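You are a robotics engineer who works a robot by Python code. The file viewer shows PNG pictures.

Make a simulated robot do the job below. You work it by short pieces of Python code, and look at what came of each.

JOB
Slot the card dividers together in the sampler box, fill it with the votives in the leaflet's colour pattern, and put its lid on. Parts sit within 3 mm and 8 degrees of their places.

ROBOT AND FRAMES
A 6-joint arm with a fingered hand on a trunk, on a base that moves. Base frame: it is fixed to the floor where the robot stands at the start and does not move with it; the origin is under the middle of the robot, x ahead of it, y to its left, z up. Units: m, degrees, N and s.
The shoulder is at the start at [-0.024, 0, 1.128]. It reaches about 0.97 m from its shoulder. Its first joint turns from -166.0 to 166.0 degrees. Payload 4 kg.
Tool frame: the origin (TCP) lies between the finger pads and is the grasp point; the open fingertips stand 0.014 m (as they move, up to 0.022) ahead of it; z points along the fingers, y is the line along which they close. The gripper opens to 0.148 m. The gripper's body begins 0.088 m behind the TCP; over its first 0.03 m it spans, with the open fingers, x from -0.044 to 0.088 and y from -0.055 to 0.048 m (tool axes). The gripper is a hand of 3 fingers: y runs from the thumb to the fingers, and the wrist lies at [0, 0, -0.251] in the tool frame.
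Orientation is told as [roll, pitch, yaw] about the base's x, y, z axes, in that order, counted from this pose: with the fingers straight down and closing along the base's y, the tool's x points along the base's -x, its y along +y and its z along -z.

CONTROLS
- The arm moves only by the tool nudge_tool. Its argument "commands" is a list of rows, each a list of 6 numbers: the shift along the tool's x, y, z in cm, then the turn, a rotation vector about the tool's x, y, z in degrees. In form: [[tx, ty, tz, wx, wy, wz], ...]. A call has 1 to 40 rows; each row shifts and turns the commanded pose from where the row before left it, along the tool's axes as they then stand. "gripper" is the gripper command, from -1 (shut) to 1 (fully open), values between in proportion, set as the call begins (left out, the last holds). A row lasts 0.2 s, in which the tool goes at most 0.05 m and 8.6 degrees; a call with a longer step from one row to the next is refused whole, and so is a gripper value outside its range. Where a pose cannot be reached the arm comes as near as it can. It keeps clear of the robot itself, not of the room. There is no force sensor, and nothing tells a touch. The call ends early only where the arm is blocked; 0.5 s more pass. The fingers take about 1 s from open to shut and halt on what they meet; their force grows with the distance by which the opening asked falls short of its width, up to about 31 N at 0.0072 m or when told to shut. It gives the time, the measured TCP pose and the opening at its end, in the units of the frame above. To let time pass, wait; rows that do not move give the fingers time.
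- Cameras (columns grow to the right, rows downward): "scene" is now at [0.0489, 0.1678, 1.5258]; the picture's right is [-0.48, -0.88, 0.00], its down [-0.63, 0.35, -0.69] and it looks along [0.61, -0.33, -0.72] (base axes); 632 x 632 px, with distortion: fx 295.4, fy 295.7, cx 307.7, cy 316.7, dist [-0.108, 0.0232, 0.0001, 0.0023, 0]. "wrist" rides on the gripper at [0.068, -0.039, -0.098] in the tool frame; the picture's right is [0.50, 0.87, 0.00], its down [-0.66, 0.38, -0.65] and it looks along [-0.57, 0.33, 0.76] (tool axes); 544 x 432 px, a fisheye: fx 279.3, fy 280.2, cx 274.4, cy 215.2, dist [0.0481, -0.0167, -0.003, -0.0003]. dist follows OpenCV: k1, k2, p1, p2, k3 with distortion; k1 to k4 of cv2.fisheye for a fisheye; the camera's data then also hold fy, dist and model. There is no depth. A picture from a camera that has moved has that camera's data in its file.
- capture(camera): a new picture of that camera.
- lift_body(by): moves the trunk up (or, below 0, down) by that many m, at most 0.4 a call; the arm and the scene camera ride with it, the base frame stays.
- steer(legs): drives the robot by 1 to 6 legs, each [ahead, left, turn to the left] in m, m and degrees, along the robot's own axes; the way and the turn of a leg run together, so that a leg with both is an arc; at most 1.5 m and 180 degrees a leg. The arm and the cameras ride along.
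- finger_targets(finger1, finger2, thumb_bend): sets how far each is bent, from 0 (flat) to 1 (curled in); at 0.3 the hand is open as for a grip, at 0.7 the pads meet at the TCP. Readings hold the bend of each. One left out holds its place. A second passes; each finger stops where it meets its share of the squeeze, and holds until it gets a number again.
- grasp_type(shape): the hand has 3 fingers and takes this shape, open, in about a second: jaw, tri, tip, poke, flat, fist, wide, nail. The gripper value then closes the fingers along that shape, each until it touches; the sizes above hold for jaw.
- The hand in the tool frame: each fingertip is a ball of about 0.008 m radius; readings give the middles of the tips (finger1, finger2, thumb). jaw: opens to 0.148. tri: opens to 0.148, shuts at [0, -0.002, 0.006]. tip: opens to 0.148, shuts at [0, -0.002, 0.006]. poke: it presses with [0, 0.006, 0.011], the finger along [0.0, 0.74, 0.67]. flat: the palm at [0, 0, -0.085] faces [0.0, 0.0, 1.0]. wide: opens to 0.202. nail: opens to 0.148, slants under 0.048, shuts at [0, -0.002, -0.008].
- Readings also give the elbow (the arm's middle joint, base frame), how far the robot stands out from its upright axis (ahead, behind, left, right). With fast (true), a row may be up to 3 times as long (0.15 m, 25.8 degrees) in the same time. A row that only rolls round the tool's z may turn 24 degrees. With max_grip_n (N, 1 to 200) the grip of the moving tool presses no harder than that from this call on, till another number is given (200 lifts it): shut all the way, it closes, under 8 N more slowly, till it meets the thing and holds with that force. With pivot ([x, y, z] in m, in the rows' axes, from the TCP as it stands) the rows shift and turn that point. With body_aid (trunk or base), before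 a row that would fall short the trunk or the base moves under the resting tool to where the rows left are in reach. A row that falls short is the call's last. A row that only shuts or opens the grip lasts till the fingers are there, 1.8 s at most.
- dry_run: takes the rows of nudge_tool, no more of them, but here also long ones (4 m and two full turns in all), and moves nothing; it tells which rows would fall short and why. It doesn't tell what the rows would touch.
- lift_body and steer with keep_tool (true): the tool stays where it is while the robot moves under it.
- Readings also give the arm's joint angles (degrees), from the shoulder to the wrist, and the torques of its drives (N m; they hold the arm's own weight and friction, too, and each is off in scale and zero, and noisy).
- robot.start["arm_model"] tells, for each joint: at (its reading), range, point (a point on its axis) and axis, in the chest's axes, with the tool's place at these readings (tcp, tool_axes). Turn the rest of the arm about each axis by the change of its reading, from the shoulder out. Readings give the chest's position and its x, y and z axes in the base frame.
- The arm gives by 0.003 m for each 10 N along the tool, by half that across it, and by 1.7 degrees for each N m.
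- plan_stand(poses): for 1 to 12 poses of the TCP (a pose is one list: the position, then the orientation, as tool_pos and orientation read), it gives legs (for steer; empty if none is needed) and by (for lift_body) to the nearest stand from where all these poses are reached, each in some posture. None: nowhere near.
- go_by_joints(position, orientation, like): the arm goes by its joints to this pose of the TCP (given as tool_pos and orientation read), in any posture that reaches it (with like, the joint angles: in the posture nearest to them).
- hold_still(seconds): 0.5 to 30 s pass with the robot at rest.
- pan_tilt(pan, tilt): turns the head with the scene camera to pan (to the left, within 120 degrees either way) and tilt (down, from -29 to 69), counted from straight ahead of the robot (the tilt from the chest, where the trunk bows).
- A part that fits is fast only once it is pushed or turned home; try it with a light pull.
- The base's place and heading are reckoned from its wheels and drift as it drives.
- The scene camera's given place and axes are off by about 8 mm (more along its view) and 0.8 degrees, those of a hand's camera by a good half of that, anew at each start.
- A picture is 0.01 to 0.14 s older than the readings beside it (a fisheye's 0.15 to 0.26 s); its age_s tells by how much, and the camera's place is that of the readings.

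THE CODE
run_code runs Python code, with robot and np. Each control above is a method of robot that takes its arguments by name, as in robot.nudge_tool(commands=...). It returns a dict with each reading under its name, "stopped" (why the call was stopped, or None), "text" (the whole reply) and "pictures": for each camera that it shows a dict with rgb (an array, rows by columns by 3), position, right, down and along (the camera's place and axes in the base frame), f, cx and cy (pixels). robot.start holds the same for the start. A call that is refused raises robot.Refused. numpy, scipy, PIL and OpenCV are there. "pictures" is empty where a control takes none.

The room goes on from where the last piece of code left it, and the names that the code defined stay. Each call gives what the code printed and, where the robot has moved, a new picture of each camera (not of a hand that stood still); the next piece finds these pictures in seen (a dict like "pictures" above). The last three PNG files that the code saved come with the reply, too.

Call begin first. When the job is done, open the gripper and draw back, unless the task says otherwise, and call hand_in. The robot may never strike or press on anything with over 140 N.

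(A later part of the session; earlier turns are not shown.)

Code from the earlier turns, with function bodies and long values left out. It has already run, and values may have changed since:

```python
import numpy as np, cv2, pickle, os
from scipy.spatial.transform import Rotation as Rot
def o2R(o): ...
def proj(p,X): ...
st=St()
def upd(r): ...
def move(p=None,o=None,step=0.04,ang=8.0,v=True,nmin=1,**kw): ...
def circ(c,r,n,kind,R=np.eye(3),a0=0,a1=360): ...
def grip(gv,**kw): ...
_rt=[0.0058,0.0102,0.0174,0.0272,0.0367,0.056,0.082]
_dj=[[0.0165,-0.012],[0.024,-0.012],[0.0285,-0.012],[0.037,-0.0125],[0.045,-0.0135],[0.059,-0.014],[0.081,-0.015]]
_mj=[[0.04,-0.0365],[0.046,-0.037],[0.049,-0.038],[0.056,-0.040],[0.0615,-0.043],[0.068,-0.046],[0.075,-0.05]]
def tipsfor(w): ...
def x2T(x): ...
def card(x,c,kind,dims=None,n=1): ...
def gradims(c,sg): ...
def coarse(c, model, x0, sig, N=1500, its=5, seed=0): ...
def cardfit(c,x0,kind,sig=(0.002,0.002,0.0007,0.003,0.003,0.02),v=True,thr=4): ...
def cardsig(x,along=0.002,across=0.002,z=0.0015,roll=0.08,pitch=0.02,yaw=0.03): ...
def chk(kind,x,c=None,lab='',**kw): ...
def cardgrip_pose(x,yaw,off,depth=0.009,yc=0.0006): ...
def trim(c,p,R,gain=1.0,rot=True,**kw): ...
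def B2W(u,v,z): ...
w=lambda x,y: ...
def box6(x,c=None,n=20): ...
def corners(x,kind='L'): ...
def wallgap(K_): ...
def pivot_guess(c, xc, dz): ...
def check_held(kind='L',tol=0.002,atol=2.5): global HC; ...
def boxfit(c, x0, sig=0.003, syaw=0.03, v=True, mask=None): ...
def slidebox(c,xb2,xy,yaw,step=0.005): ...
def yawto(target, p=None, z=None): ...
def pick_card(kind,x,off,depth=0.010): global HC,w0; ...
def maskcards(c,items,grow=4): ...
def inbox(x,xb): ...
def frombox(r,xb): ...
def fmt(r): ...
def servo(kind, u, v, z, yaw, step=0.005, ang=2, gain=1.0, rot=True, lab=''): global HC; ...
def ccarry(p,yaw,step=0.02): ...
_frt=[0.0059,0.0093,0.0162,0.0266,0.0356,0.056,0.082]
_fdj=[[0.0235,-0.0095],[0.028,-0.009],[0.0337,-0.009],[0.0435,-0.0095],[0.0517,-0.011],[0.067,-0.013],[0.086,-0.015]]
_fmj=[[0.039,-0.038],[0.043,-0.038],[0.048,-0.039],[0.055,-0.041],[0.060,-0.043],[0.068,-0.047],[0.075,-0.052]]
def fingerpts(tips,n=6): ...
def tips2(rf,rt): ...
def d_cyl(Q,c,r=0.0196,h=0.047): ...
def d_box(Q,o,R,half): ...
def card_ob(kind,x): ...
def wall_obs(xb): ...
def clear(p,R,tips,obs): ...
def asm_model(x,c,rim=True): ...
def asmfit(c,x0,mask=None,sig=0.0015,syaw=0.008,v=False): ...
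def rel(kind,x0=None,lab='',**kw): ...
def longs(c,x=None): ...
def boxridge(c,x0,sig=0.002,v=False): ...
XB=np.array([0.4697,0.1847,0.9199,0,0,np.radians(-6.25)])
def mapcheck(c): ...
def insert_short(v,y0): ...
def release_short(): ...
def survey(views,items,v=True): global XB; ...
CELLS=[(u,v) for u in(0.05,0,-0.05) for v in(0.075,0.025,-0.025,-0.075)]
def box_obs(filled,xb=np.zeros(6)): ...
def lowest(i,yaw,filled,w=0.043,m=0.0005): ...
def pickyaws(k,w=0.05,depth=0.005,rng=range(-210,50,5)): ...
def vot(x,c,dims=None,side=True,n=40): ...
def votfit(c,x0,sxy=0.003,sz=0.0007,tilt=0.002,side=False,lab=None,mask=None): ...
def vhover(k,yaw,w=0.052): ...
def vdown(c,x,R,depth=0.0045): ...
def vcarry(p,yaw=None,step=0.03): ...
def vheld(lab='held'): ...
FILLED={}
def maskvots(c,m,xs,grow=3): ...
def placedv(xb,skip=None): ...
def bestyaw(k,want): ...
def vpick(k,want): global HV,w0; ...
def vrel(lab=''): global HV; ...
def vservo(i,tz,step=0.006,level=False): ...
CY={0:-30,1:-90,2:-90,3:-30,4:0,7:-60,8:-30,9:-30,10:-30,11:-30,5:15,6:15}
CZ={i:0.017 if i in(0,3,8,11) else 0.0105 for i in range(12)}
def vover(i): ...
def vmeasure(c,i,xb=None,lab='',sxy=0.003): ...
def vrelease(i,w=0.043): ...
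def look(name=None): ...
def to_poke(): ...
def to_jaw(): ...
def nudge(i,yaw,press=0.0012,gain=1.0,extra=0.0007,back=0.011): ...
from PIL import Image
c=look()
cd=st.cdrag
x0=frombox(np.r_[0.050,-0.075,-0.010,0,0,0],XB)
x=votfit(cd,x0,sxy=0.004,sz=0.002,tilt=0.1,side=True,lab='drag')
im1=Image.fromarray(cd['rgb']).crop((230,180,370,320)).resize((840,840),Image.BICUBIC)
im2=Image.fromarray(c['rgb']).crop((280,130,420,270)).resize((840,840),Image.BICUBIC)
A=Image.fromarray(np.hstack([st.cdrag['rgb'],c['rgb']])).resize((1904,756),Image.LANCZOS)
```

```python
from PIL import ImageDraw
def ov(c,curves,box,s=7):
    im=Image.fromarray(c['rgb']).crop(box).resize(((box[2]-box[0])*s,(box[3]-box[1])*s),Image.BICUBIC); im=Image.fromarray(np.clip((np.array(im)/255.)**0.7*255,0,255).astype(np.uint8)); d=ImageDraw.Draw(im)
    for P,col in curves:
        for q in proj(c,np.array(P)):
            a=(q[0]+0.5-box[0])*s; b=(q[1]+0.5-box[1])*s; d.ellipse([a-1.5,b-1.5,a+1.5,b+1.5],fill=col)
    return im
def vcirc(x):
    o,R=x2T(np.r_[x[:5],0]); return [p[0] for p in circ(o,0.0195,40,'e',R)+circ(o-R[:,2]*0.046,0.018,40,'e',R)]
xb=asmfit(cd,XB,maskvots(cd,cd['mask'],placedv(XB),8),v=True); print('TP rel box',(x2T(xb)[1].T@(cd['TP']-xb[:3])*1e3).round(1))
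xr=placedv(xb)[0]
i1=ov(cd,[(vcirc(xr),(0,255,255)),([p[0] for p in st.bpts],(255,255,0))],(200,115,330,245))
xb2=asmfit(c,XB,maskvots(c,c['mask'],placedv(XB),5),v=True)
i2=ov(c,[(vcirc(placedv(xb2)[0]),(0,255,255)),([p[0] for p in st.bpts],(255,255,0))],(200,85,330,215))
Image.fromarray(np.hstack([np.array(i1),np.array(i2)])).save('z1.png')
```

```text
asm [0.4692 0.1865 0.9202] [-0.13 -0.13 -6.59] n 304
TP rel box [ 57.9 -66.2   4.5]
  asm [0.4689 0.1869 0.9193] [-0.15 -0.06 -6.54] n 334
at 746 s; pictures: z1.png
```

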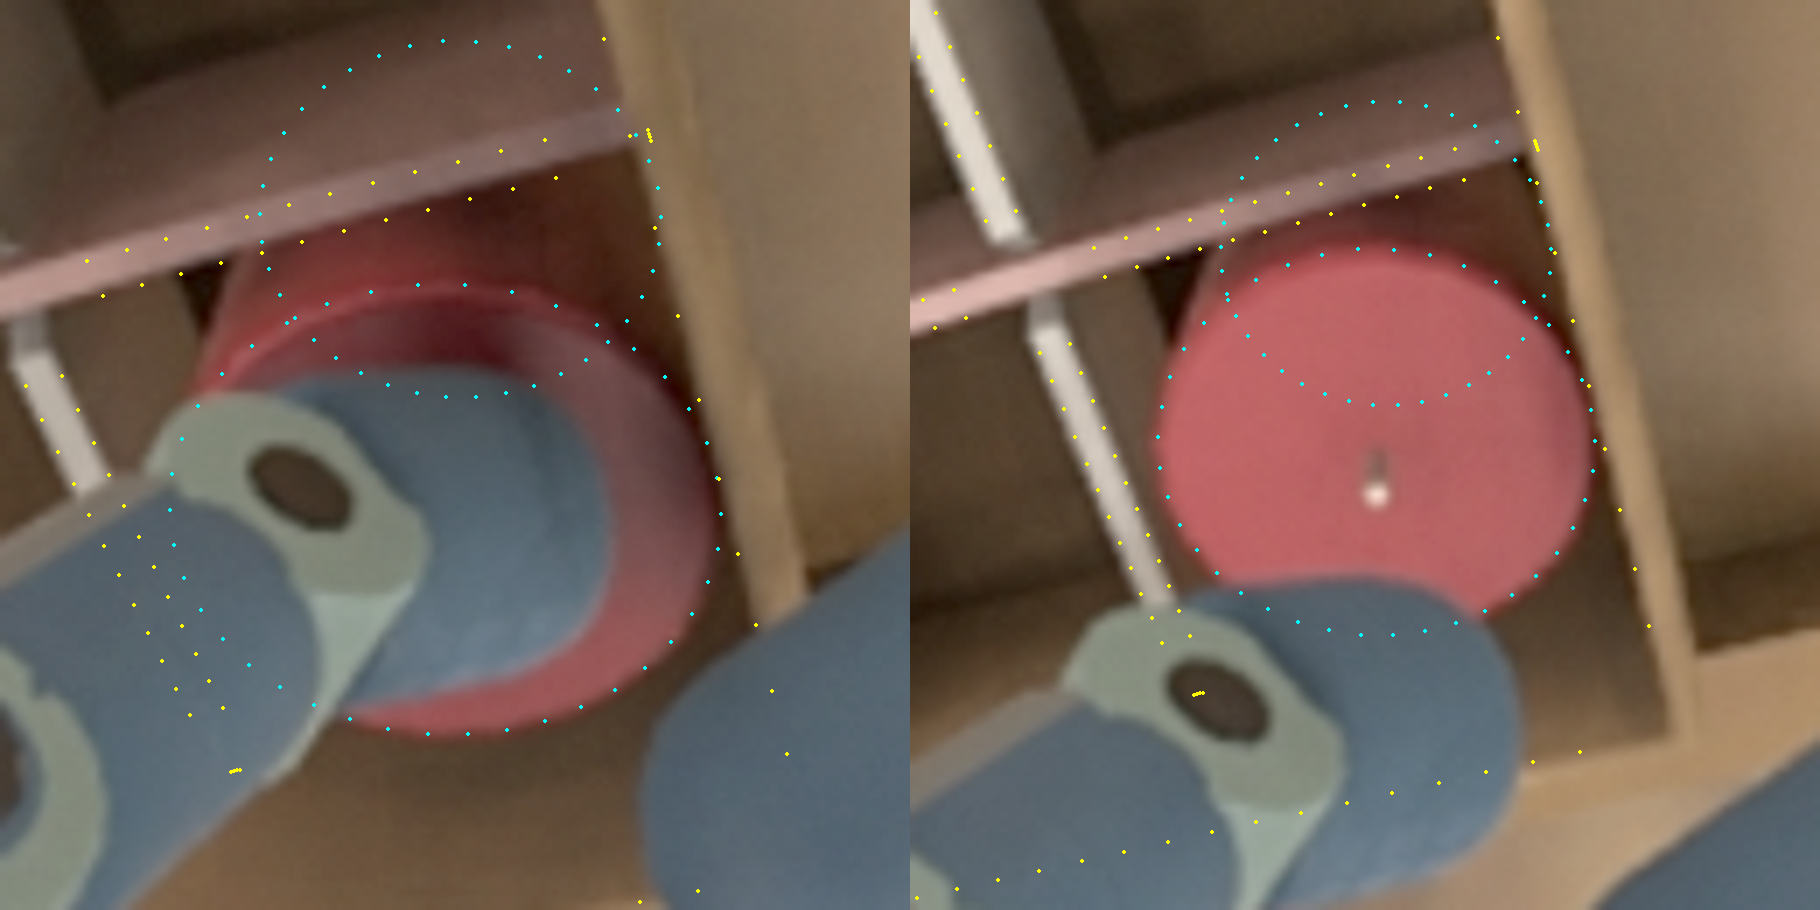

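```python
r=FILLED[3]; d=np.array(CELLS[3])-r[:2]; n=d/np.linalg.norm(d); q=r[:2]-0.012*n; print(q)
R=o2R([0,0,np.degrees(XB[5])-135])
move(B2W(*q,0.9199+0.012),R,v=False,step=0.012); upd(robot.hold_still(seconds=0.5))
def boxrel(lab=''):
    c=look(); xb=asmfit(c,XB,maskvots(c,c['mask'],placedv(XB),8)); st.xb=xb; t=x2T(xb)[1].T@(c['TP']-xb[:3])
    print(lab,'tcp',(t*1e3).round(1),'tq',st.r['joint torques'][1:4],'thumb',st.r['fingertips'][2],st.r['bend'],'box',((xb-XB)[:3]*1e3).round(1)); return c,t
c,t=boxrel()
o,Rb=x2T(st.xb); trim(c,o+Rb@np.r_[q,0.008],R,rot=False,step=0.003); c,t=boxrel()
t0=st.r['joint torques'][1]
for k in range(7):
    move(st.cp+[0,0,-0.001],None,v=False); upd(robot.hold_still(seconds=0.5)); c,t=boxrel()
    if st.r['joint torques'][1]-t0>2.0: break
ov(c,[(vcirc(placedv(st.xb)[0]),(0,255,255))],(190,115,340,255),6).save('z2.png')
```

```text
[ 0.0601 -0.0602]
 tcp [ 59.9 -62.   10. ] tq [-23.92, 0.14, -4.75] thumb [0.0002, -0.0006, 0.0051] [0.78, 0.78, 0.9] box [-0.5  0.2  0.5]
 tcp [ 60.6 -60.2   7.9] tq [-24.03, -0.07, -4.7] thumb [0.0002, -0.0006, 0.0051] [0.78, 0.78, 0.9] box [-0.4 -0.4 -0. ]
 tcp [ 59.7 -59.8   6.9] tq [-23.55, -0.04, -4.8] thumb [0.0002, -0.0006, 0.0051] [0.78, 0.78, 0.9] box [-0.5  0.5  0. ]
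 tcp [ 59.7 -59.8   6.9] tq [-23.76, 0.0, -4.62] thumb [0.0002, -0.0006, 0.0051] [0.78, 0.78, 0.9] box [-0.6  0.5  0. ]
 tcp [ 61.1 -60.4   5.4] tq [-24.11, -0.06, -4.6] thumb [0.0002, -0.0006, 0.0051] [0.78, 0.78, 0.9] box [-1.   0.7  0.9]
 tcp [ 61.  -60.3   4.8] tq [-23.34, -0.06, -4.75] thumb [0.0002, -0.0006, 0.0051] [0.78, 0.78, 0.89] box [-0.6 -0.2  0.1]
 tcp [ 60.8 -60.2   4.2] tq [-22.44, 0.04, -3.91] thumb [0.0004, 0.0004, 0.0064] [0.78, 0.78, 0.92] box [-0.7 -0.1 -0.2]
 tcp [ 60.8 -60.2   4. ] tq [-21.25, -0.16, -4.07] thumb [-0.0003, -0.0001, 0.005] [0.78, 0.78, 0.89] box [-0.6 -0.3 -0.1]
at 754 s; pictures: scene, wrist, z2.png
```

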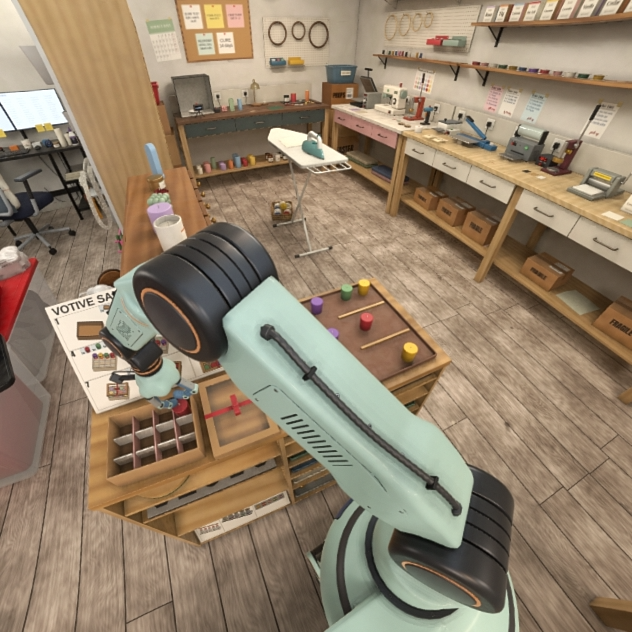

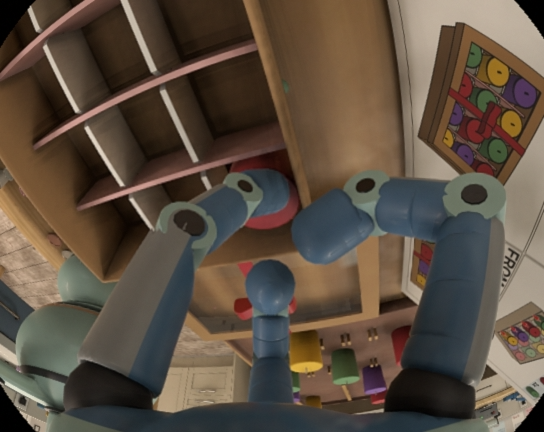

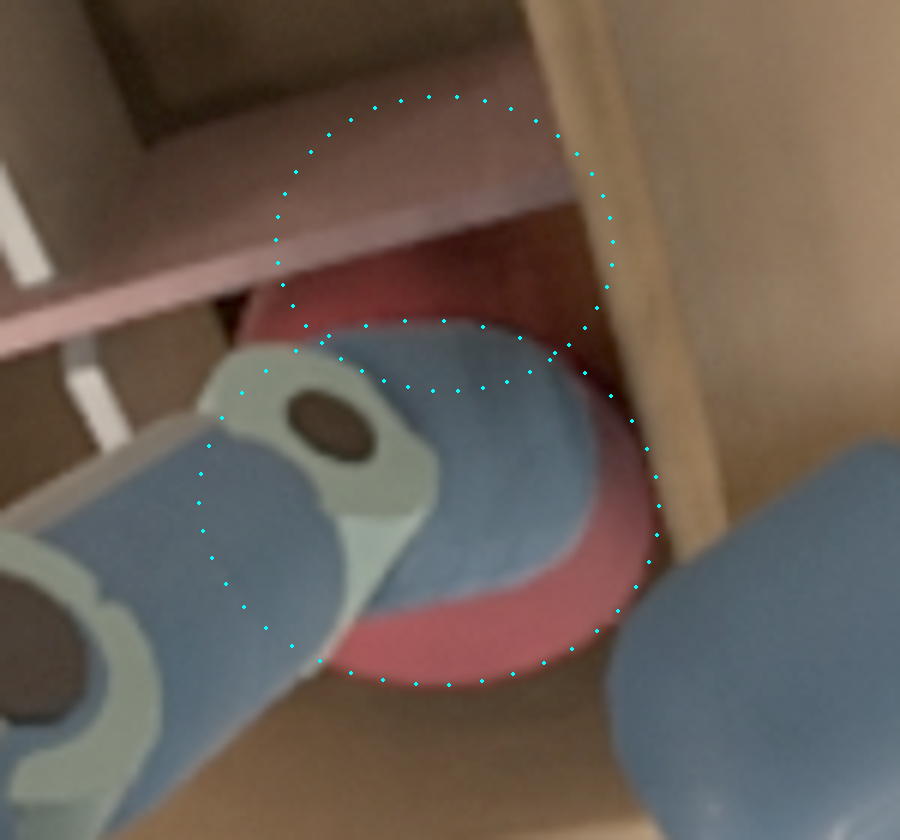

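```python
ims=[]
for k in range(3):
    move(st.cp+Rb@np.r_[n*0.002,0],None,v=False,step=0.001); upd(robot.hold_still(seconds=0.5)); c,t=boxrel()
    ims.append(np.array(ov(c,[(vcirc(placedv(st.xb)[0]),(0,255,255))],(205,125,325,245),5)))
Image.fromarray(np.hstack(ims)).save('z3.png')
```

```text
tcp [ 60.2 -61.4   4.3] tq [-21.35, -0.06, -3.56] thumb [0.0, -0.0005, 0.0056] [0.78, 0.78, 0.89] box [-0.7 -0.3  0.3]
 tcp [ 58.9 -62.2   4.7] tq [-19.78, -0.11, -3.1] thumb [0.0, -0.0005, 0.0056] [0.78, 0.78, 0.91] box [-0.9  0.   0. ]
 tcp [ 57.7 -63.7   4.3] tq [-20.42, 0.08, -3.32] thumb [0.0, -0.0005, 0.0056] [0.78, 0.78, 0.9] box [-0.4 -0.   0.3]
at 757 s; pictures: scene, wrist, z3.png
```

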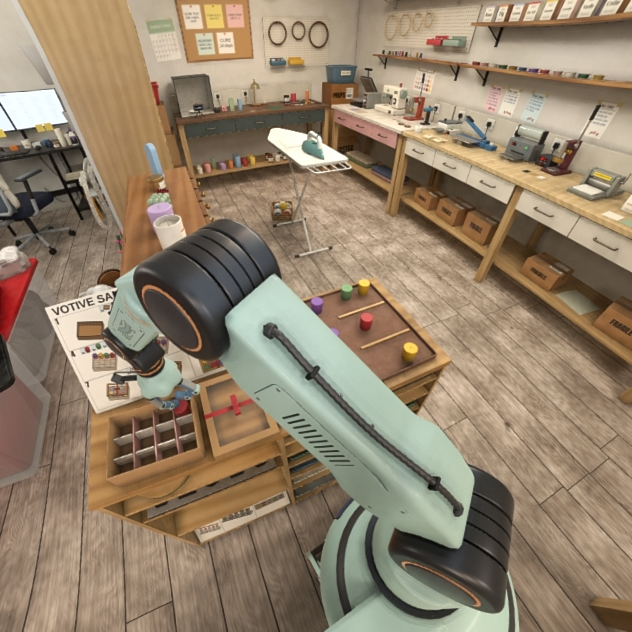

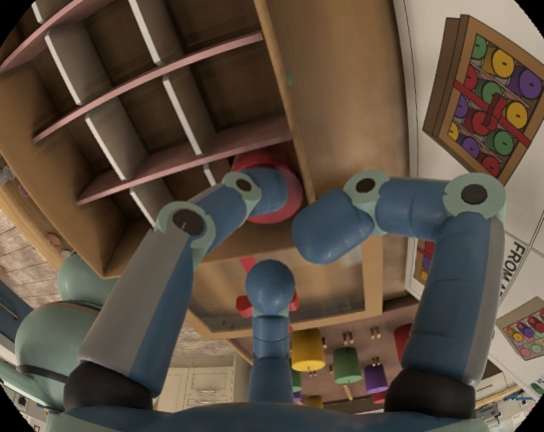

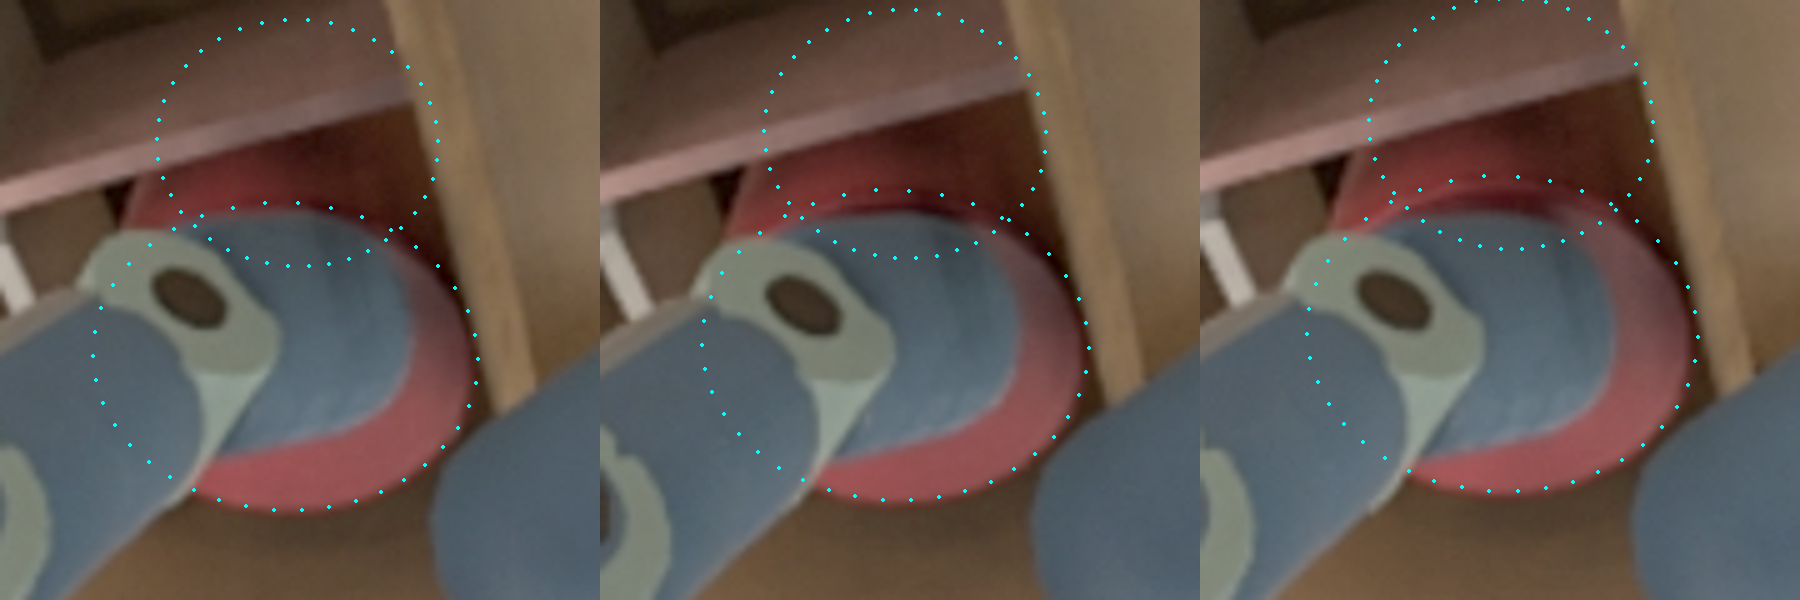

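```python
move(st.cp+[0,0,0.008],None,v=False,step=0.003)
b=np.radians(18); n=-np.array([np.sin(b),np.cos(b)]); q=r[:2]-0.029*n; print(q)
move(B2W(*q,0.9199+0.011),R,v=False,step=0.01); upd(robot.hold_still(seconds=0.5)); c,t=boxrel()
o,Rb=x2T(st.xb); trim(c,o+Rb@np.r_[q,-0.0005],R,rot=False,step=0.004); c,t=boxrel()
def vnow(c,sxy=0.003):
    x=votfit(c,frombox(np.r_[st.rv[:2],-0.0117,0,0,0],st.xb),sxy=sxy,sz=0.001); st.rv=inbox(x,st.xb); print('   top at',((st.rv[:2]-CELLS[3])*1e3).round(1),'z %.1f'%(st.rv[2]*1e3),'n',st.nv); return x
st.rv=FILLED[3].copy(); ims=[]; x=vnow(c); ims.append(np.array(ov(c,[(vcirc(placedv(st.xb)[0]),(0,255,255))],(205,145,325,275),4)))
t0=st.r['joint torques'][1]
for k in range(3):
    move(st.cp+Rb@np.r_[n*0.002,0],None,v=False,step=0.001); upd(robot.hold_still(seconds=0.5)); c,t=boxrel(); x=vnow(c)
    ims.append(np.array(ov(c,[(vcirc(placedv(st.xb)[0]),(0,255,255))],(205,145,325,275),4)))
    if st.r['joint torques'][1]-t0>5: break
Image.fromarray(np.hstack(ims)).save('z4.png')
```

```text
[ 0.0623 -0.0426]
 tcp [ 62.6 -45.   10.4] tq [-24.38, -0.12, -4.69] thumb [0.0, -0.0005, 0.0056] [0.78, 0.78, 0.9] box [-0.7 -0.5  0.8]
 tcp [ 61.9 -41.7  -0.9] tq [-24.66, 0.01, -4.71] thumb [0.0, -0.0005, 0.0056] [0.78, 0.78, 0.9] box [-0.8  0.3  0.7]
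   top at [2.1 5.4] z -11.7 n 11
 tcp [ 61.1 -43.5  -1.9] tq [-24.04, -0.2, -4.83] thumb [0.0, -0.0005, 0.0056] [0.78, 0.78, 0.9] box [-0.6 -0.6  0.8]
   top at [2.1 5.3] z -11.7 n 12
 tcp [ 60.3 -45.3  -1.8] tq [-23.8, -0.03, -4.96] thumb [0.0, -0.0005, 0.0056] [0.78, 0.78, 0.9] box [-0.6 -0.4  0.6]
   top at [2.4 4.8] z -11.8 n 11
 tcp [ 59.8 -47.   -1.5] tq [-23.95, -0.3, -4.82] thumb [0.0, -0.0005, 0.0056] [0.78, 0.78, 0.9] box [-0.7 -0.4  1. ]
   top at [2.4 3.6] z -11.5 n 9
at 765 s; pictures: scene, wrist, z4.png
```

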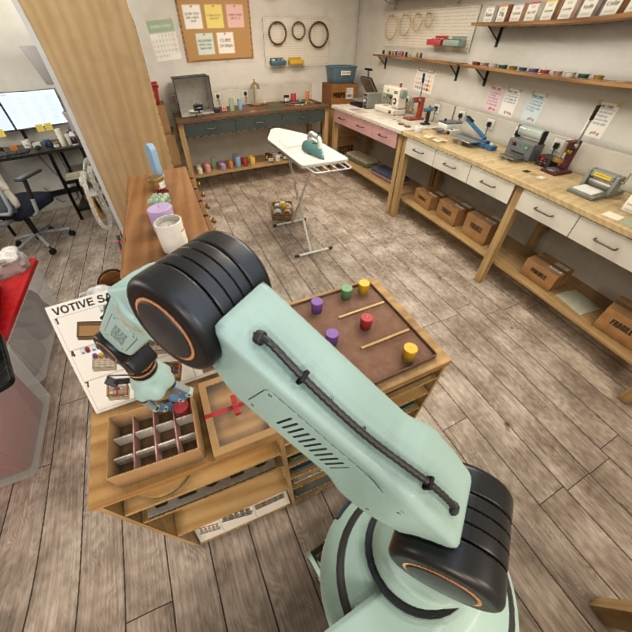

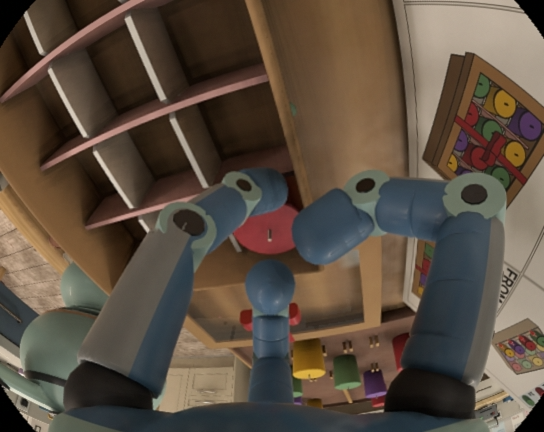

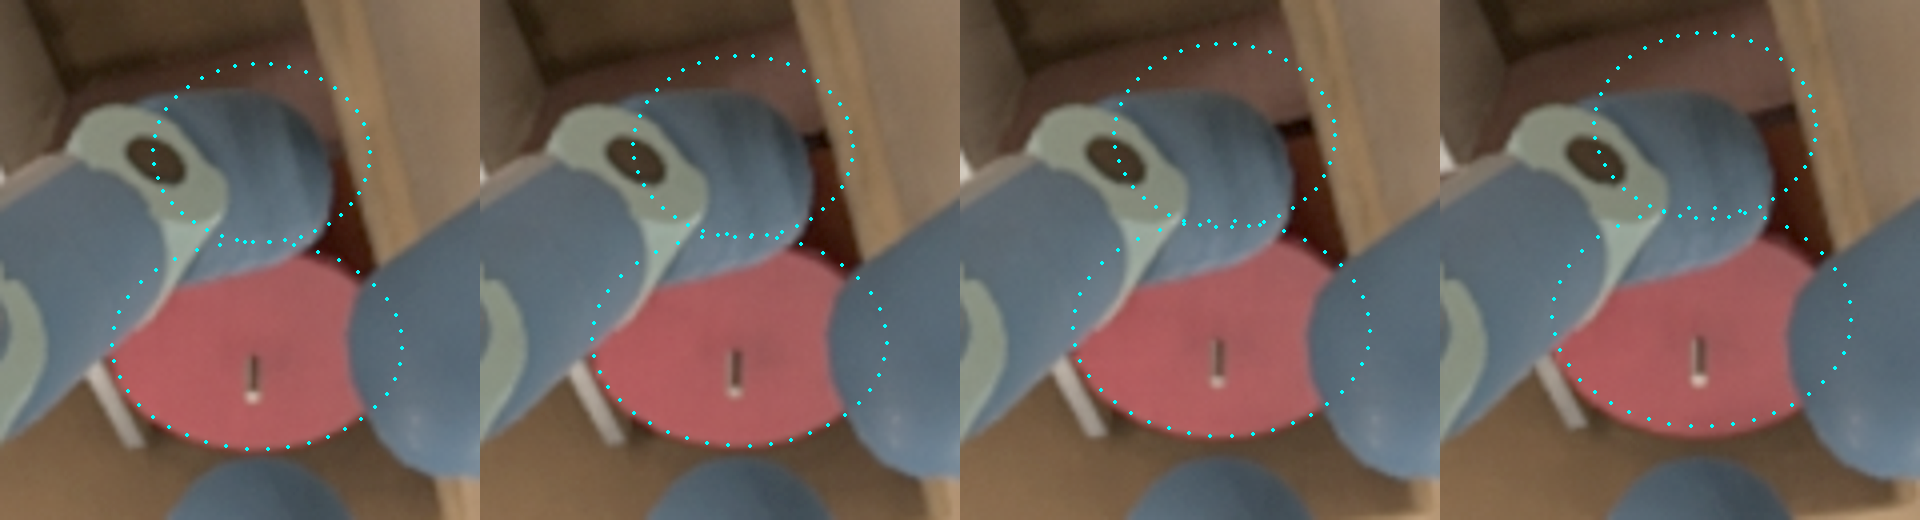

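```python
ims=[]
for k in range(2):
    move(st.cp+Rb@np.r_[n*0.0018,0],None,v=False,step=0.001); upd(robot.hold_still(seconds=0.5)); c,t=boxrel(); x=vnow(c)
    ims.append(np.array(ov(c,[(vcirc(placedv(st.xb)[0]),(0,255,255))],(205,145,325,275),4)))
    if st.r['joint torques'][1]-t0>5: break
move(st.cp+Rb@np.r_[-n*0.002,0.006],None,v=False,step=0.002); move(B2W(0.045,-0.05,0.9199+0.035),None,v=False,step=0.012); upd(robot.hold_still(seconds=0.5))
c=look(); FILLED[3]=vmeasure(c,3); print((st.xb-XB)[:3]*1e3)
ims.append(np.array(ov(c,[(vcirc(placedv(st.xb)[0]),(0,255,255))],(215,105,335,235),4)))
Image.fromarray(np.hstack(ims)).save('z5.png')
```

```text
tcp [ 59.3 -49.2  -1.4] tq [-23.75, -0.16, -4.83] thumb [0.0, -0.0005, 0.0056] [0.78, 0.78, 0.9] box [-0.3 -0.   0.6]
   top at [1.9 1.7] z -11.3 n 11
 tcp [ 59.  -50.1  -1.3] tq [-23.76, -0.03, -4.72] thumb [0.0, -0.0005, 0.0056] [0.78, 0.78, 0.9] box [-0.7 -0.3  0.5]
   top at [1.6 0.4] z -11.6 n 10
 cell 3 R off mm [ 1.2 -0.8] |1.5| z -11.6 n 16
[-0.7149 -0.0215 -0.2962]
at 770 s; pictures: scene, wrist, z5.png
```

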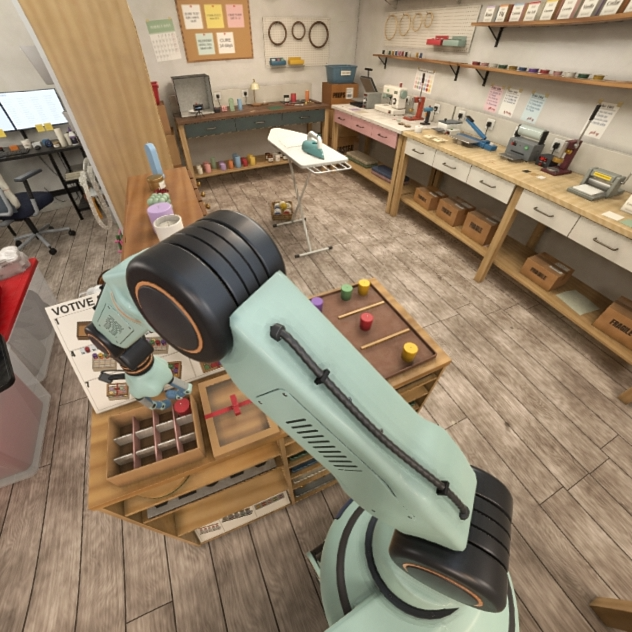

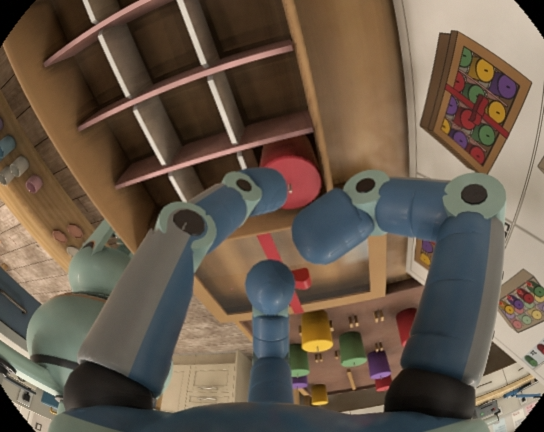

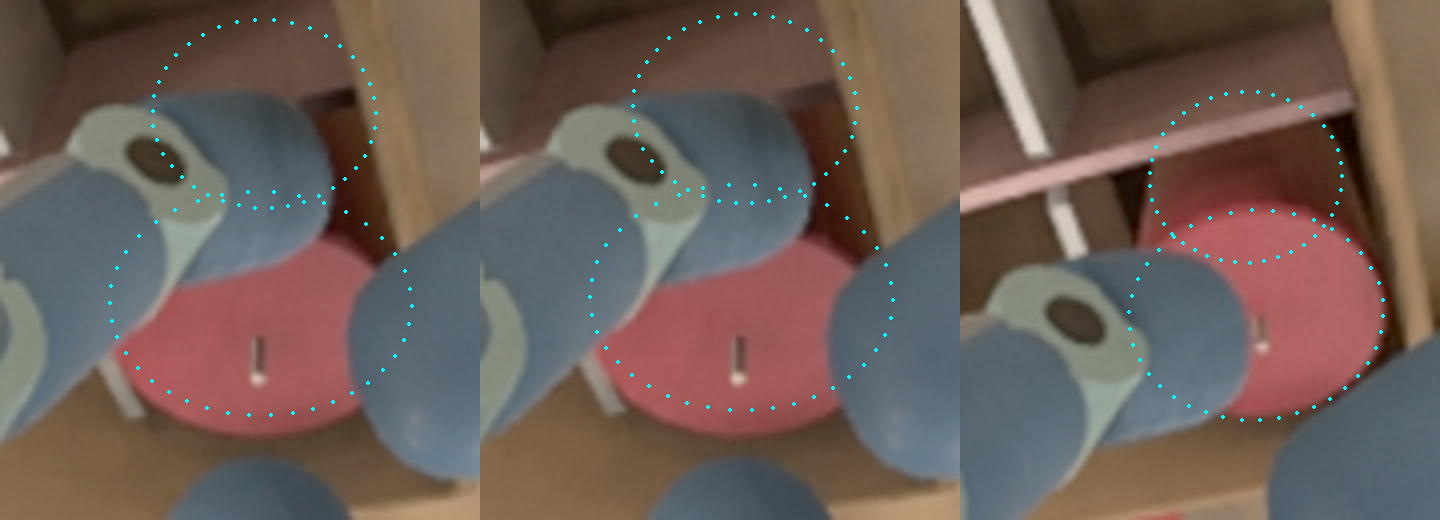

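```python
def lowest2(p2,yaw,filled,w=0.043,m=0.0005,tilt=0):
    obs=box_obs(filled); R=o2R([0,0,yaw]); T=tipsfor(w)
    for z in np.arange(0.018,-0.0101,-0.001):
        d,k=clear(np.array([*p2,z]),R,T,obs)
        if d<m: return round(z+0.001,4),k
    return round(z,4),None
order=[3,2,1,0,7,6,5,4,11,10,9,8]
for n_,i in enumerate(order[1:],1):
    filled=order[:n_]; res=[]
    cu,cv=CELLS[i]; su=-np.sign(cu); sv=-np.sign(cv) if abs(cv)>0.05 else 0
    for off in (0,0.002,0.004):
        best=max([(-lowest2((cu+su*off,cv+sv*off),y,filled)[0],-abs(y+60),y) for y in range(-120,0,5)])
        res.append((off,-best[0],best[2]))
        if su==0 and sv==0: break
    print(i,res)
```

```text
2 [(0, np.float64(0.009), -90), (0.002, np.float64(0.006), -90), (0.004, np.float64(0.002), -90)]
1 [(0, np.float64(0.009), -90), (0.002, np.float64(0.006), -90), (0.004, np.float64(0.002), -90)]
0 [(0, np.float64(0.015), -60), (0.002, np.float64(0.014), -105), (0.004, np.float64(0.012), -105)]
7 [(0, np.float64(0.009), -60), (0.002, np.float64(0.006), -60), (0.004, np.float64(0.002), -60)]
6 [(0, np.float64(-0.008), -65)]
5 [(0, np.float64(-0.008), -65)]
4 [(0, np.float64(0.009), -120), (0.002, np.float64(0.006), -120), (0.004, np.float64(0.004), -120)]
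11 [(0, np.float64(0.015), -60), (0.002, np.float64(0.014), -45), (0.004, np.float64(0.012), -45)]
10 [(0, np.float64(0.009), -30), (0.002, np.float64(0.006), -30), (0.004, np.float64(0.004), -35)]
9 [(0, np.float64(0.009), -30), (0.002, np.float64(0.006), -30), (0.004, np.float64(0.004), -35)]
8 [(0, np.float64(0.015), -60), (0.002, np.float64(0.014), -15), (0.004, np.float64(0.012), -15)]
at 770 s; pictures: none, as the robot has not moved
```

```python
AIM={i:np.zeros(2) for i in range(12)}
def vservo(i,tz,step=0.006,level=False):
    c=st.c; o,Rb=x2T(st.xb); p,Rv=x2T(np.r_[st.x[:5],0]); R=c['TR']; aim=np.array(CELLS[i])+AIM[i]
    if level: R=Rot.from_rotvec(-0.7*np.r_[st.x[3:5],0]).as_matrix()@R
    mid=c['TR'].T@(p-Rv[:,2]*0.02-c['TP'])
    t=o+Rb@np.array([*aim,0]); tp=t-R@mid; tp[2]=o[2]+tz
    trim(c,tp,R,rot=level,step=step); c,r,z=vrel()
    Rv=x2T(np.r_[r[:5],0])[1]; e=(r[:3]-Rv[:,2]*0.02)[:2]-aim
    return c,e,z
to_jaw()
vcarry2=lambda p,yaw: yawto(yaw,p)
yawto(-100,[0.47,0.0,1.0])
vpick('G1',-97); print(st.r['fingertips'],st.w)
```

```text
pick G1 yaw -100 clear 0.0251
hover votive [ 0.4967 -0.2291  0.9102] [-0. -0.] in tool mm [ 2.3 -0.7 26.1] n 38
down votive [ 0.4968 -0.2288  0.9095] [-0. -0.] in tool mm [-2.4  0.7  1.4] n 28
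trim votive [ 0.4969 -0.2294  0.9095] [-0.  -0.1] in tool mm [0.5 0.1 1.6] n 30
lift votive [ 0.4971 -0.2304  0.9186] [-0.4 -0.4] in tool mm [-0.5  0.7  1.2] n 32
[[0.022, 0.013, 0.0058], [-0.0211, 0.013, 0.0046], [0.0, -0.025, 0.0065]] 0.0359
at 788 s; pictures: scene, wrist
```

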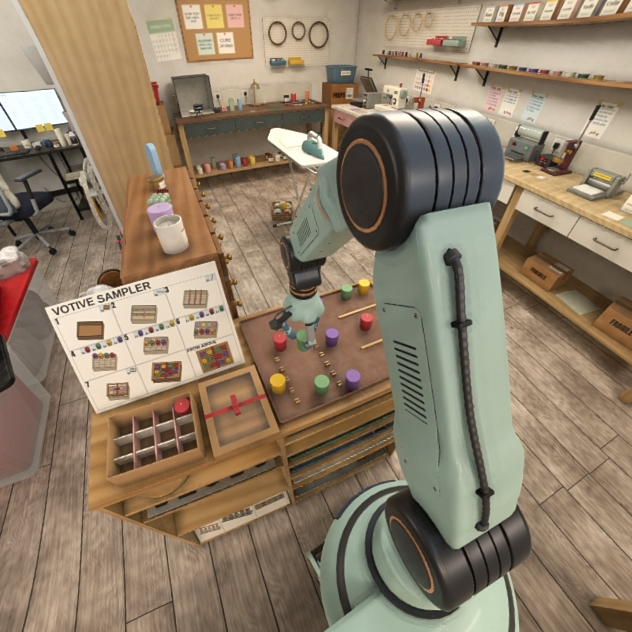

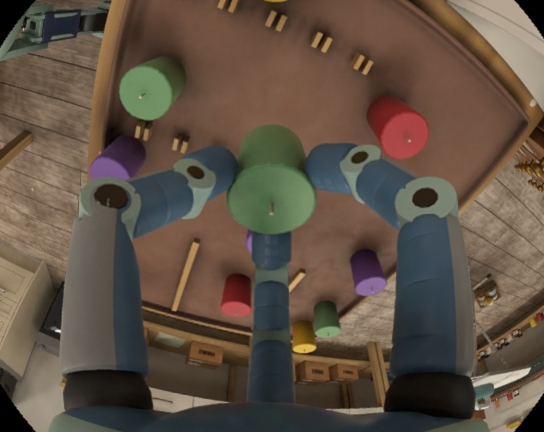

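```python
AIM[2]=np.array([-0.003,0]); CZ[2]=0.0045; CY[2]=-90
c=vover(2); print(st.r['fingertips'],st.w)
```

```text
over u 51.8 v -27.3 z 52.3 tilt -0.7 -1.2 tcp z 53.8 | n 34 309 hand [-0.4  0.6  1.4] | box d [-0.9  0.6  1. ] 0.24 tq -24.04
 u 47.0 v -23.9 z 32.6 tilt -0.5 0.2 tcp z 33.3 | n 36 289 hand [0.2 0.8 0.6] | box d [-1.1 -0.   0.8] 0.23 tq -24.12
 u 46.2 v -24.4 z 9.9 tilt 0.9 1.4 tcp z 9.4 | n 30 264 hand [ 1.1  0.3 -0.5] | box d [-0.6  0.5  1. ] 0.35 tq -24.53
 u 46.6 v -25.8 z 4.7 tilt 0.5 1.1 tcp z 4.4 | n 29 264 hand [ 1.1  0.4 -0.4] | box d [0.2 0.4 0.6] 0.28 tq -24.87
 u 47.5 v -25.6 z 3.7 tilt -0.1 -0.0 tcp z 4.3 | n 32 262 hand [0.3 0.7 0.4] | box d [-0.9 -0.   0.6] 0.32 tq -24.6
 u 48.1 v -24.8 z 3.3 tilt -0.8 0.5 tcp z 3.9 | n 34 259 hand [0.2 0.9 0.6] | box d [-0.6 -0.2  1. ] 0.36 tq -24.66
 u 47.7 v -24.6 z 4.7 tilt -0.7 0.4 tcp z 5.4 | n 32 262 hand [0.2 1.  0.6] | box d [-0.3  0.3  1.1] 0.32 tq -24.48
ready: off mm [0.5 0.2]
[[0.0216, 0.0123, 0.0056], [-0.0211, 0.013, 0.0046], [-0.0008, -0.0252, 0.0062]] 0.0356
at 801 s; pictures: scene, wrist
```

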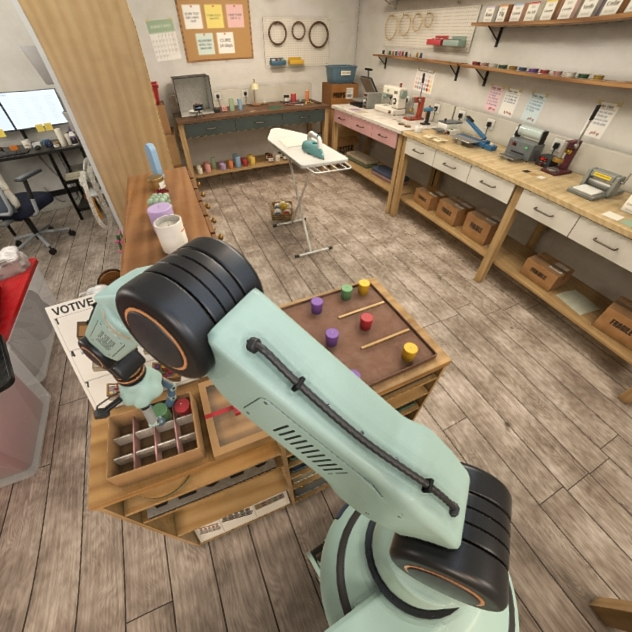

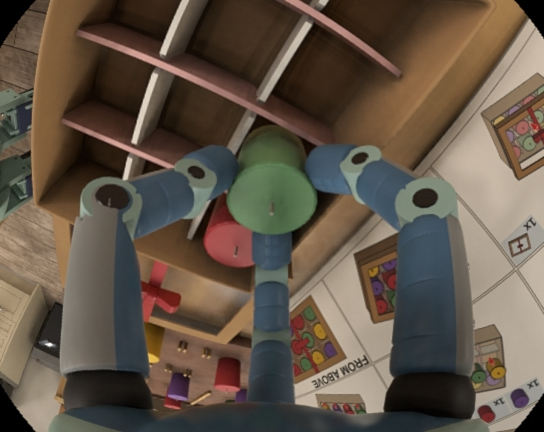

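```python
grip(-1,max_grip_n=2); upd(robot.hold_still(seconds=1.0)); print(st.r['fingertips'],st.w); vrel('soft')
c=vrelease(2,w=0.045); print('box',((st.xb-XB)[:3]*1e3).round(1)); vmeasure(c,3)
ov(c,[(vcirc(x)[:40],(0,255,255)) for x in placedv(st.xb)],(190,100,350,260),5).save('z6.png')
```

```text
[[0.0229, 0.0141, 0.0052], [-0.0221, 0.0139, 0.0062], [-0.0008, -0.0252, 0.0062]] 0.0358
soft u 47.6 v -24.4 z 4.3 tilt -0.5 0.7 tcp z 5.3 | n 36 263 hand [0.4 0.9 0.9] | box d [-0.3  0.3  1.1] 0.33 tq -24.76
 cell 2 G off mm [-3.2  3.9] |5.0| z -11.7 n 39
box [-0.9 -0.5  0.6]
 cell 3 R off mm [ 1.1 -0.8] |1.4| z -12.2 n 39
at 806 s; pictures: scene, wrist, z6.png
```

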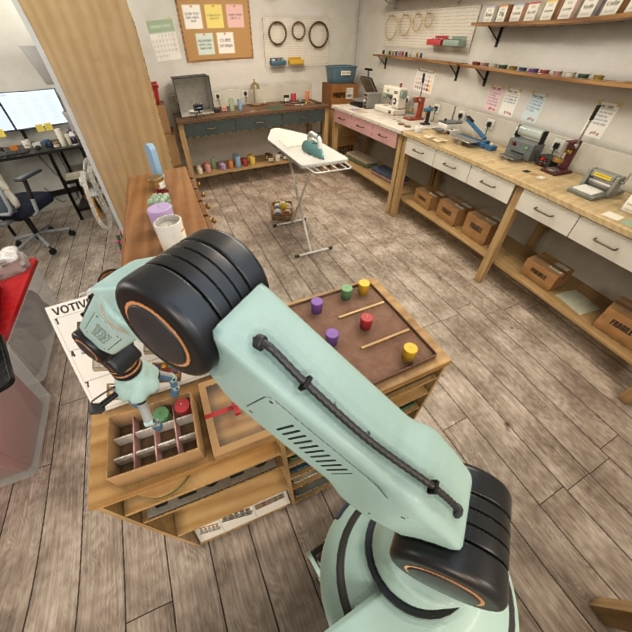

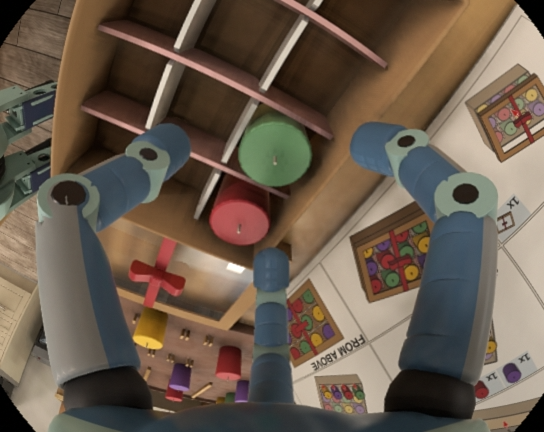

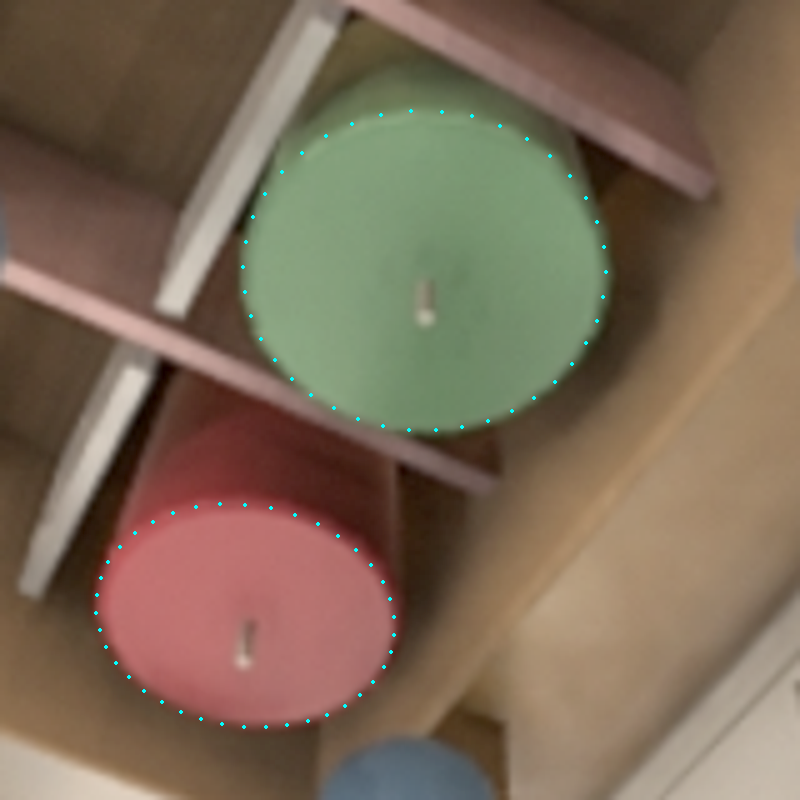

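```python
RC=0.0257; ZP=-0.0014
def pokepts():
    ch=[np.array(a) for a in ([0,-0.0005,0.0056],[0,-0.0185,-0.011],[0,-0.04,-0.0365])]; rr=[0.008,0.0098,0.0098]; S=[]
    for i in range(2):
        for s in np.linspace(0,1,6): S.append(np.r_[ch[i]+(ch[i+1]-ch[i])*s,rr[i]+(rr[i+1]-rr[i])*s])
    S+= [[0.004,0.004,0.0135,0.002],[-0.004,0.004,0.0135,0.002]]
    return np.array(S)
PP=pokepts()
def pokeclear(q,yaw,skip):
    Q=np.r_[q,ZP]+PP[:,:3]@o2R([0,0,yaw]).T; best=9
    for k,o in st.obs0.items(): best=min(best,(d_box(Q,*o[1:])-PP[:,3]).min()-0.0005)
    for j,r in FILLED.items():
        if j!=skip: best=min(best,(d_cyl(Q,np.r_[r[:2],-0.0117])-PP[:,3]).min())
    return best
st.obs0=box_obs([])
def target(i): return np.array(CELLS[i])-0.0002*np.array([np.sign(CELLS[i][0]),np.sign(CELLS[i][1])*(abs(CELLS[i][1])>0.05)])
def pushopts(i,p,gap=0.0025,m=0.0008):
    res=[]
    for th in range(0,360,5):
        n=np.array([np.cos(np.radians(th)),np.sin(np.radians(th))]); best=None
        # push direction in the tool frame: sideways, leaning 0..35 deg toward +y
        for a in (20,160,0,180,35,145):
            # tool x = (-cos,-sin), tool y = (-sin,cos); direction = cos(a)*x+sin(a)*y  ->  angle = yaw+180-a
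            yaw=(th-180+a+215)%360-215
            if yaw>100: continue
            d=min(pokeclear(p-(RC+gap)*n,yaw,i),pokeclear(p-(RC-0.002)*n,yaw,i),pokeclear(p-(RC-0.005)*n,yaw,i))
            s=min(d,0.003)-abs(yaw+70)*4e-6-(0 if a in(20,160) else 0.0003)
            if d>m and (best is None or s>best[0]): best=(s,yaw,d)
        if best: res.append((th,n,best[1],best[2]))
    return res
def planpush(i):
    p=FILLED[i][:2]; e=p-target(i); O=pushopts(i,p); best=None
    for th,n,yaw,d in O:
        L=-e@n
        if L<0.0006: continue
        s=np.linalg.norm(e+L*n)-0.15*min(d,0.003)
        if best is None or s<best[0]: best=(s,th,n,yaw,d,L,np.linalg.norm(e+L*n))
    if best is not None and best[-1]<0.0014: return best[1:]
    b2=None      # two pushes from either side
    for th,n,yaw,d in O:
        for th2,n2,_,d2 in O:
            M=np.c_[n,n2]
            if abs(np.linalg.det(M))<0.3: continue
            L=np.linalg.solve(M,-e)
            if L.min()<0: continue
            s=L.sum()-0.3*L[0]-0.3*min(d,0.003)-0.3*min(d2,0.003)
            if b2 is None or s<b2[0]:
                L0=L[0]
                while np.abs(e+L0*n).max()>max(0.0042,np.abs(e).max()) and L0>0: L0-=0.0003
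                b2=(s,th,n,yaw,d,L0,np.linalg.norm(e+L0*n))
    return (b2 or best)[1:]
def boxrel(lab='',v=True):
    c=look(); xb=asmfit(c,XB,maskvots(c,c['mask'],placedv(XB),8)); st.xb=xb; t=x2T(xb)[1].T@(c['TP']-xb[:3])
    if v: print(lab,'tcp',(t*1e3).round(1),'tq',st.r['joint torques'][1],'box',((xb-XB)[:3]*1e3).round(1),'n',st.nb)
    return c,t
def push(i,plan=None):
    th,n,yaw,d,L,res=plan or planpush(i); p=FILLED[i][:2].copy()
    print('push cell',i,'dir',th,'yaw',yaw,'clear %.1f len %.1f expected rest %.1f'%(d*1e3,L*1e3,res*1e3))
    if st.r['shape']!='poke': to_poke()
    yw=np.degrees(XB[5])+yaw; R=o2R([0,0,yw]); off=(o2R([0,0,yaw])@[0,-0.0005,0])[:2]
    q0=p-(RC+0.0025)*n-off; q1=p+(L-RC)*n-off
    yawto(yw,B2W(*q0,0.9199+0.05)); move(B2W(*q0,0.9199+0.019),R,v=False,step=0.012); upd(robot.hold_still(seconds=0.5)); c,t=boxrel(v=False)
    def to(q,z,step,rot=False):
        o,Rb=x2T(st.xb); trim(st.c,o+Rb@np.r_[q,z],R,rot=rot,step=step); return boxrel(v=False)
    c,t=to(q0,0.009,0.005); t0=st.r['joint torques'][1]
    if np.linalg.norm(t[:2]-q0)>0.0012: c,t=to(q0,0.008,0.005)
    c,t=to(q0,ZP,0.003); print('  down',((t[:2]-q0)*1e3).round(1),'z %.1f tq %+.1f'%(t[2]*1e3,st.r['joint torques'][1]-t0))
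    if st.r['joint torques'][1]-t0>2.5: move(st.cp+[0,0,0.03],None,v=False,step=0.01); raise RuntimeError('touched on the way down')
    c,t=to(q1-0.0015*n,ZP,0.0012)
    for _ in range(2):
        rem=(q1-t[:2])@n
        if rem<0.0005: break
        o,Rb=x2T(st.xb); move(st.cp+Rb@np.r_[n*rem,0],None,v=False,step=0.0008); upd(robot.hold_still(seconds=0.5)); c,t=boxrel(v=False)
    print('  end',((t[:2]-q1)*1e3).round(1),'z %.1f tq %+.1f'%(t[2]*1e3,st.r['joint torques'][1]-t0))
    move(st.cp+x2T(XB)[1]@np.r_[-n*0.002,0.006],None,v=False,step=0.002); move(st.cp+[0,0,0.02],None,v=False,step=0.01)
    move(B2W(*CELLS[i],0.9199+0.055),None,v=False,step=0.015); upd(robot.hold_still(seconds=0.5))
    FILLED[i]=np.r_[p+L*n,FILLED[i][2:]]; c=look(); FILLED[i]=vmeasure(c,i,lab='  after'); print('  box',((st.xb-XB)[:3]*1e3).round(1)); return c
print(planpush(2))
c=push(2)
ov(c,[(vcirc(x)[:40],(0,255,255)) for x in placedv(st.xb)],(170,70,350,250),5).save('z7.png')
```

```text
(305, array([ 0.5736, -0.8192]), -75, np.float64(0.006000000000000004), np.float64(0.004900100735667649), np.float64(0.00017769929620982579))
push cell 2 dir 305 yaw -75 clear 6.0 len 4.9 expected rest 0.2
  down [0.2 0.2] z -1.3 tq +0.2
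  end [0.1 0. ] z -1.2 tq +0.6
  after cell 2 G off mm [-0.6 -0.5] |0.8| z -11.7 n 36
  box [-0.3 -0.2  1.2]
at 822 s; pictures: scene, wrist, z7.png
```

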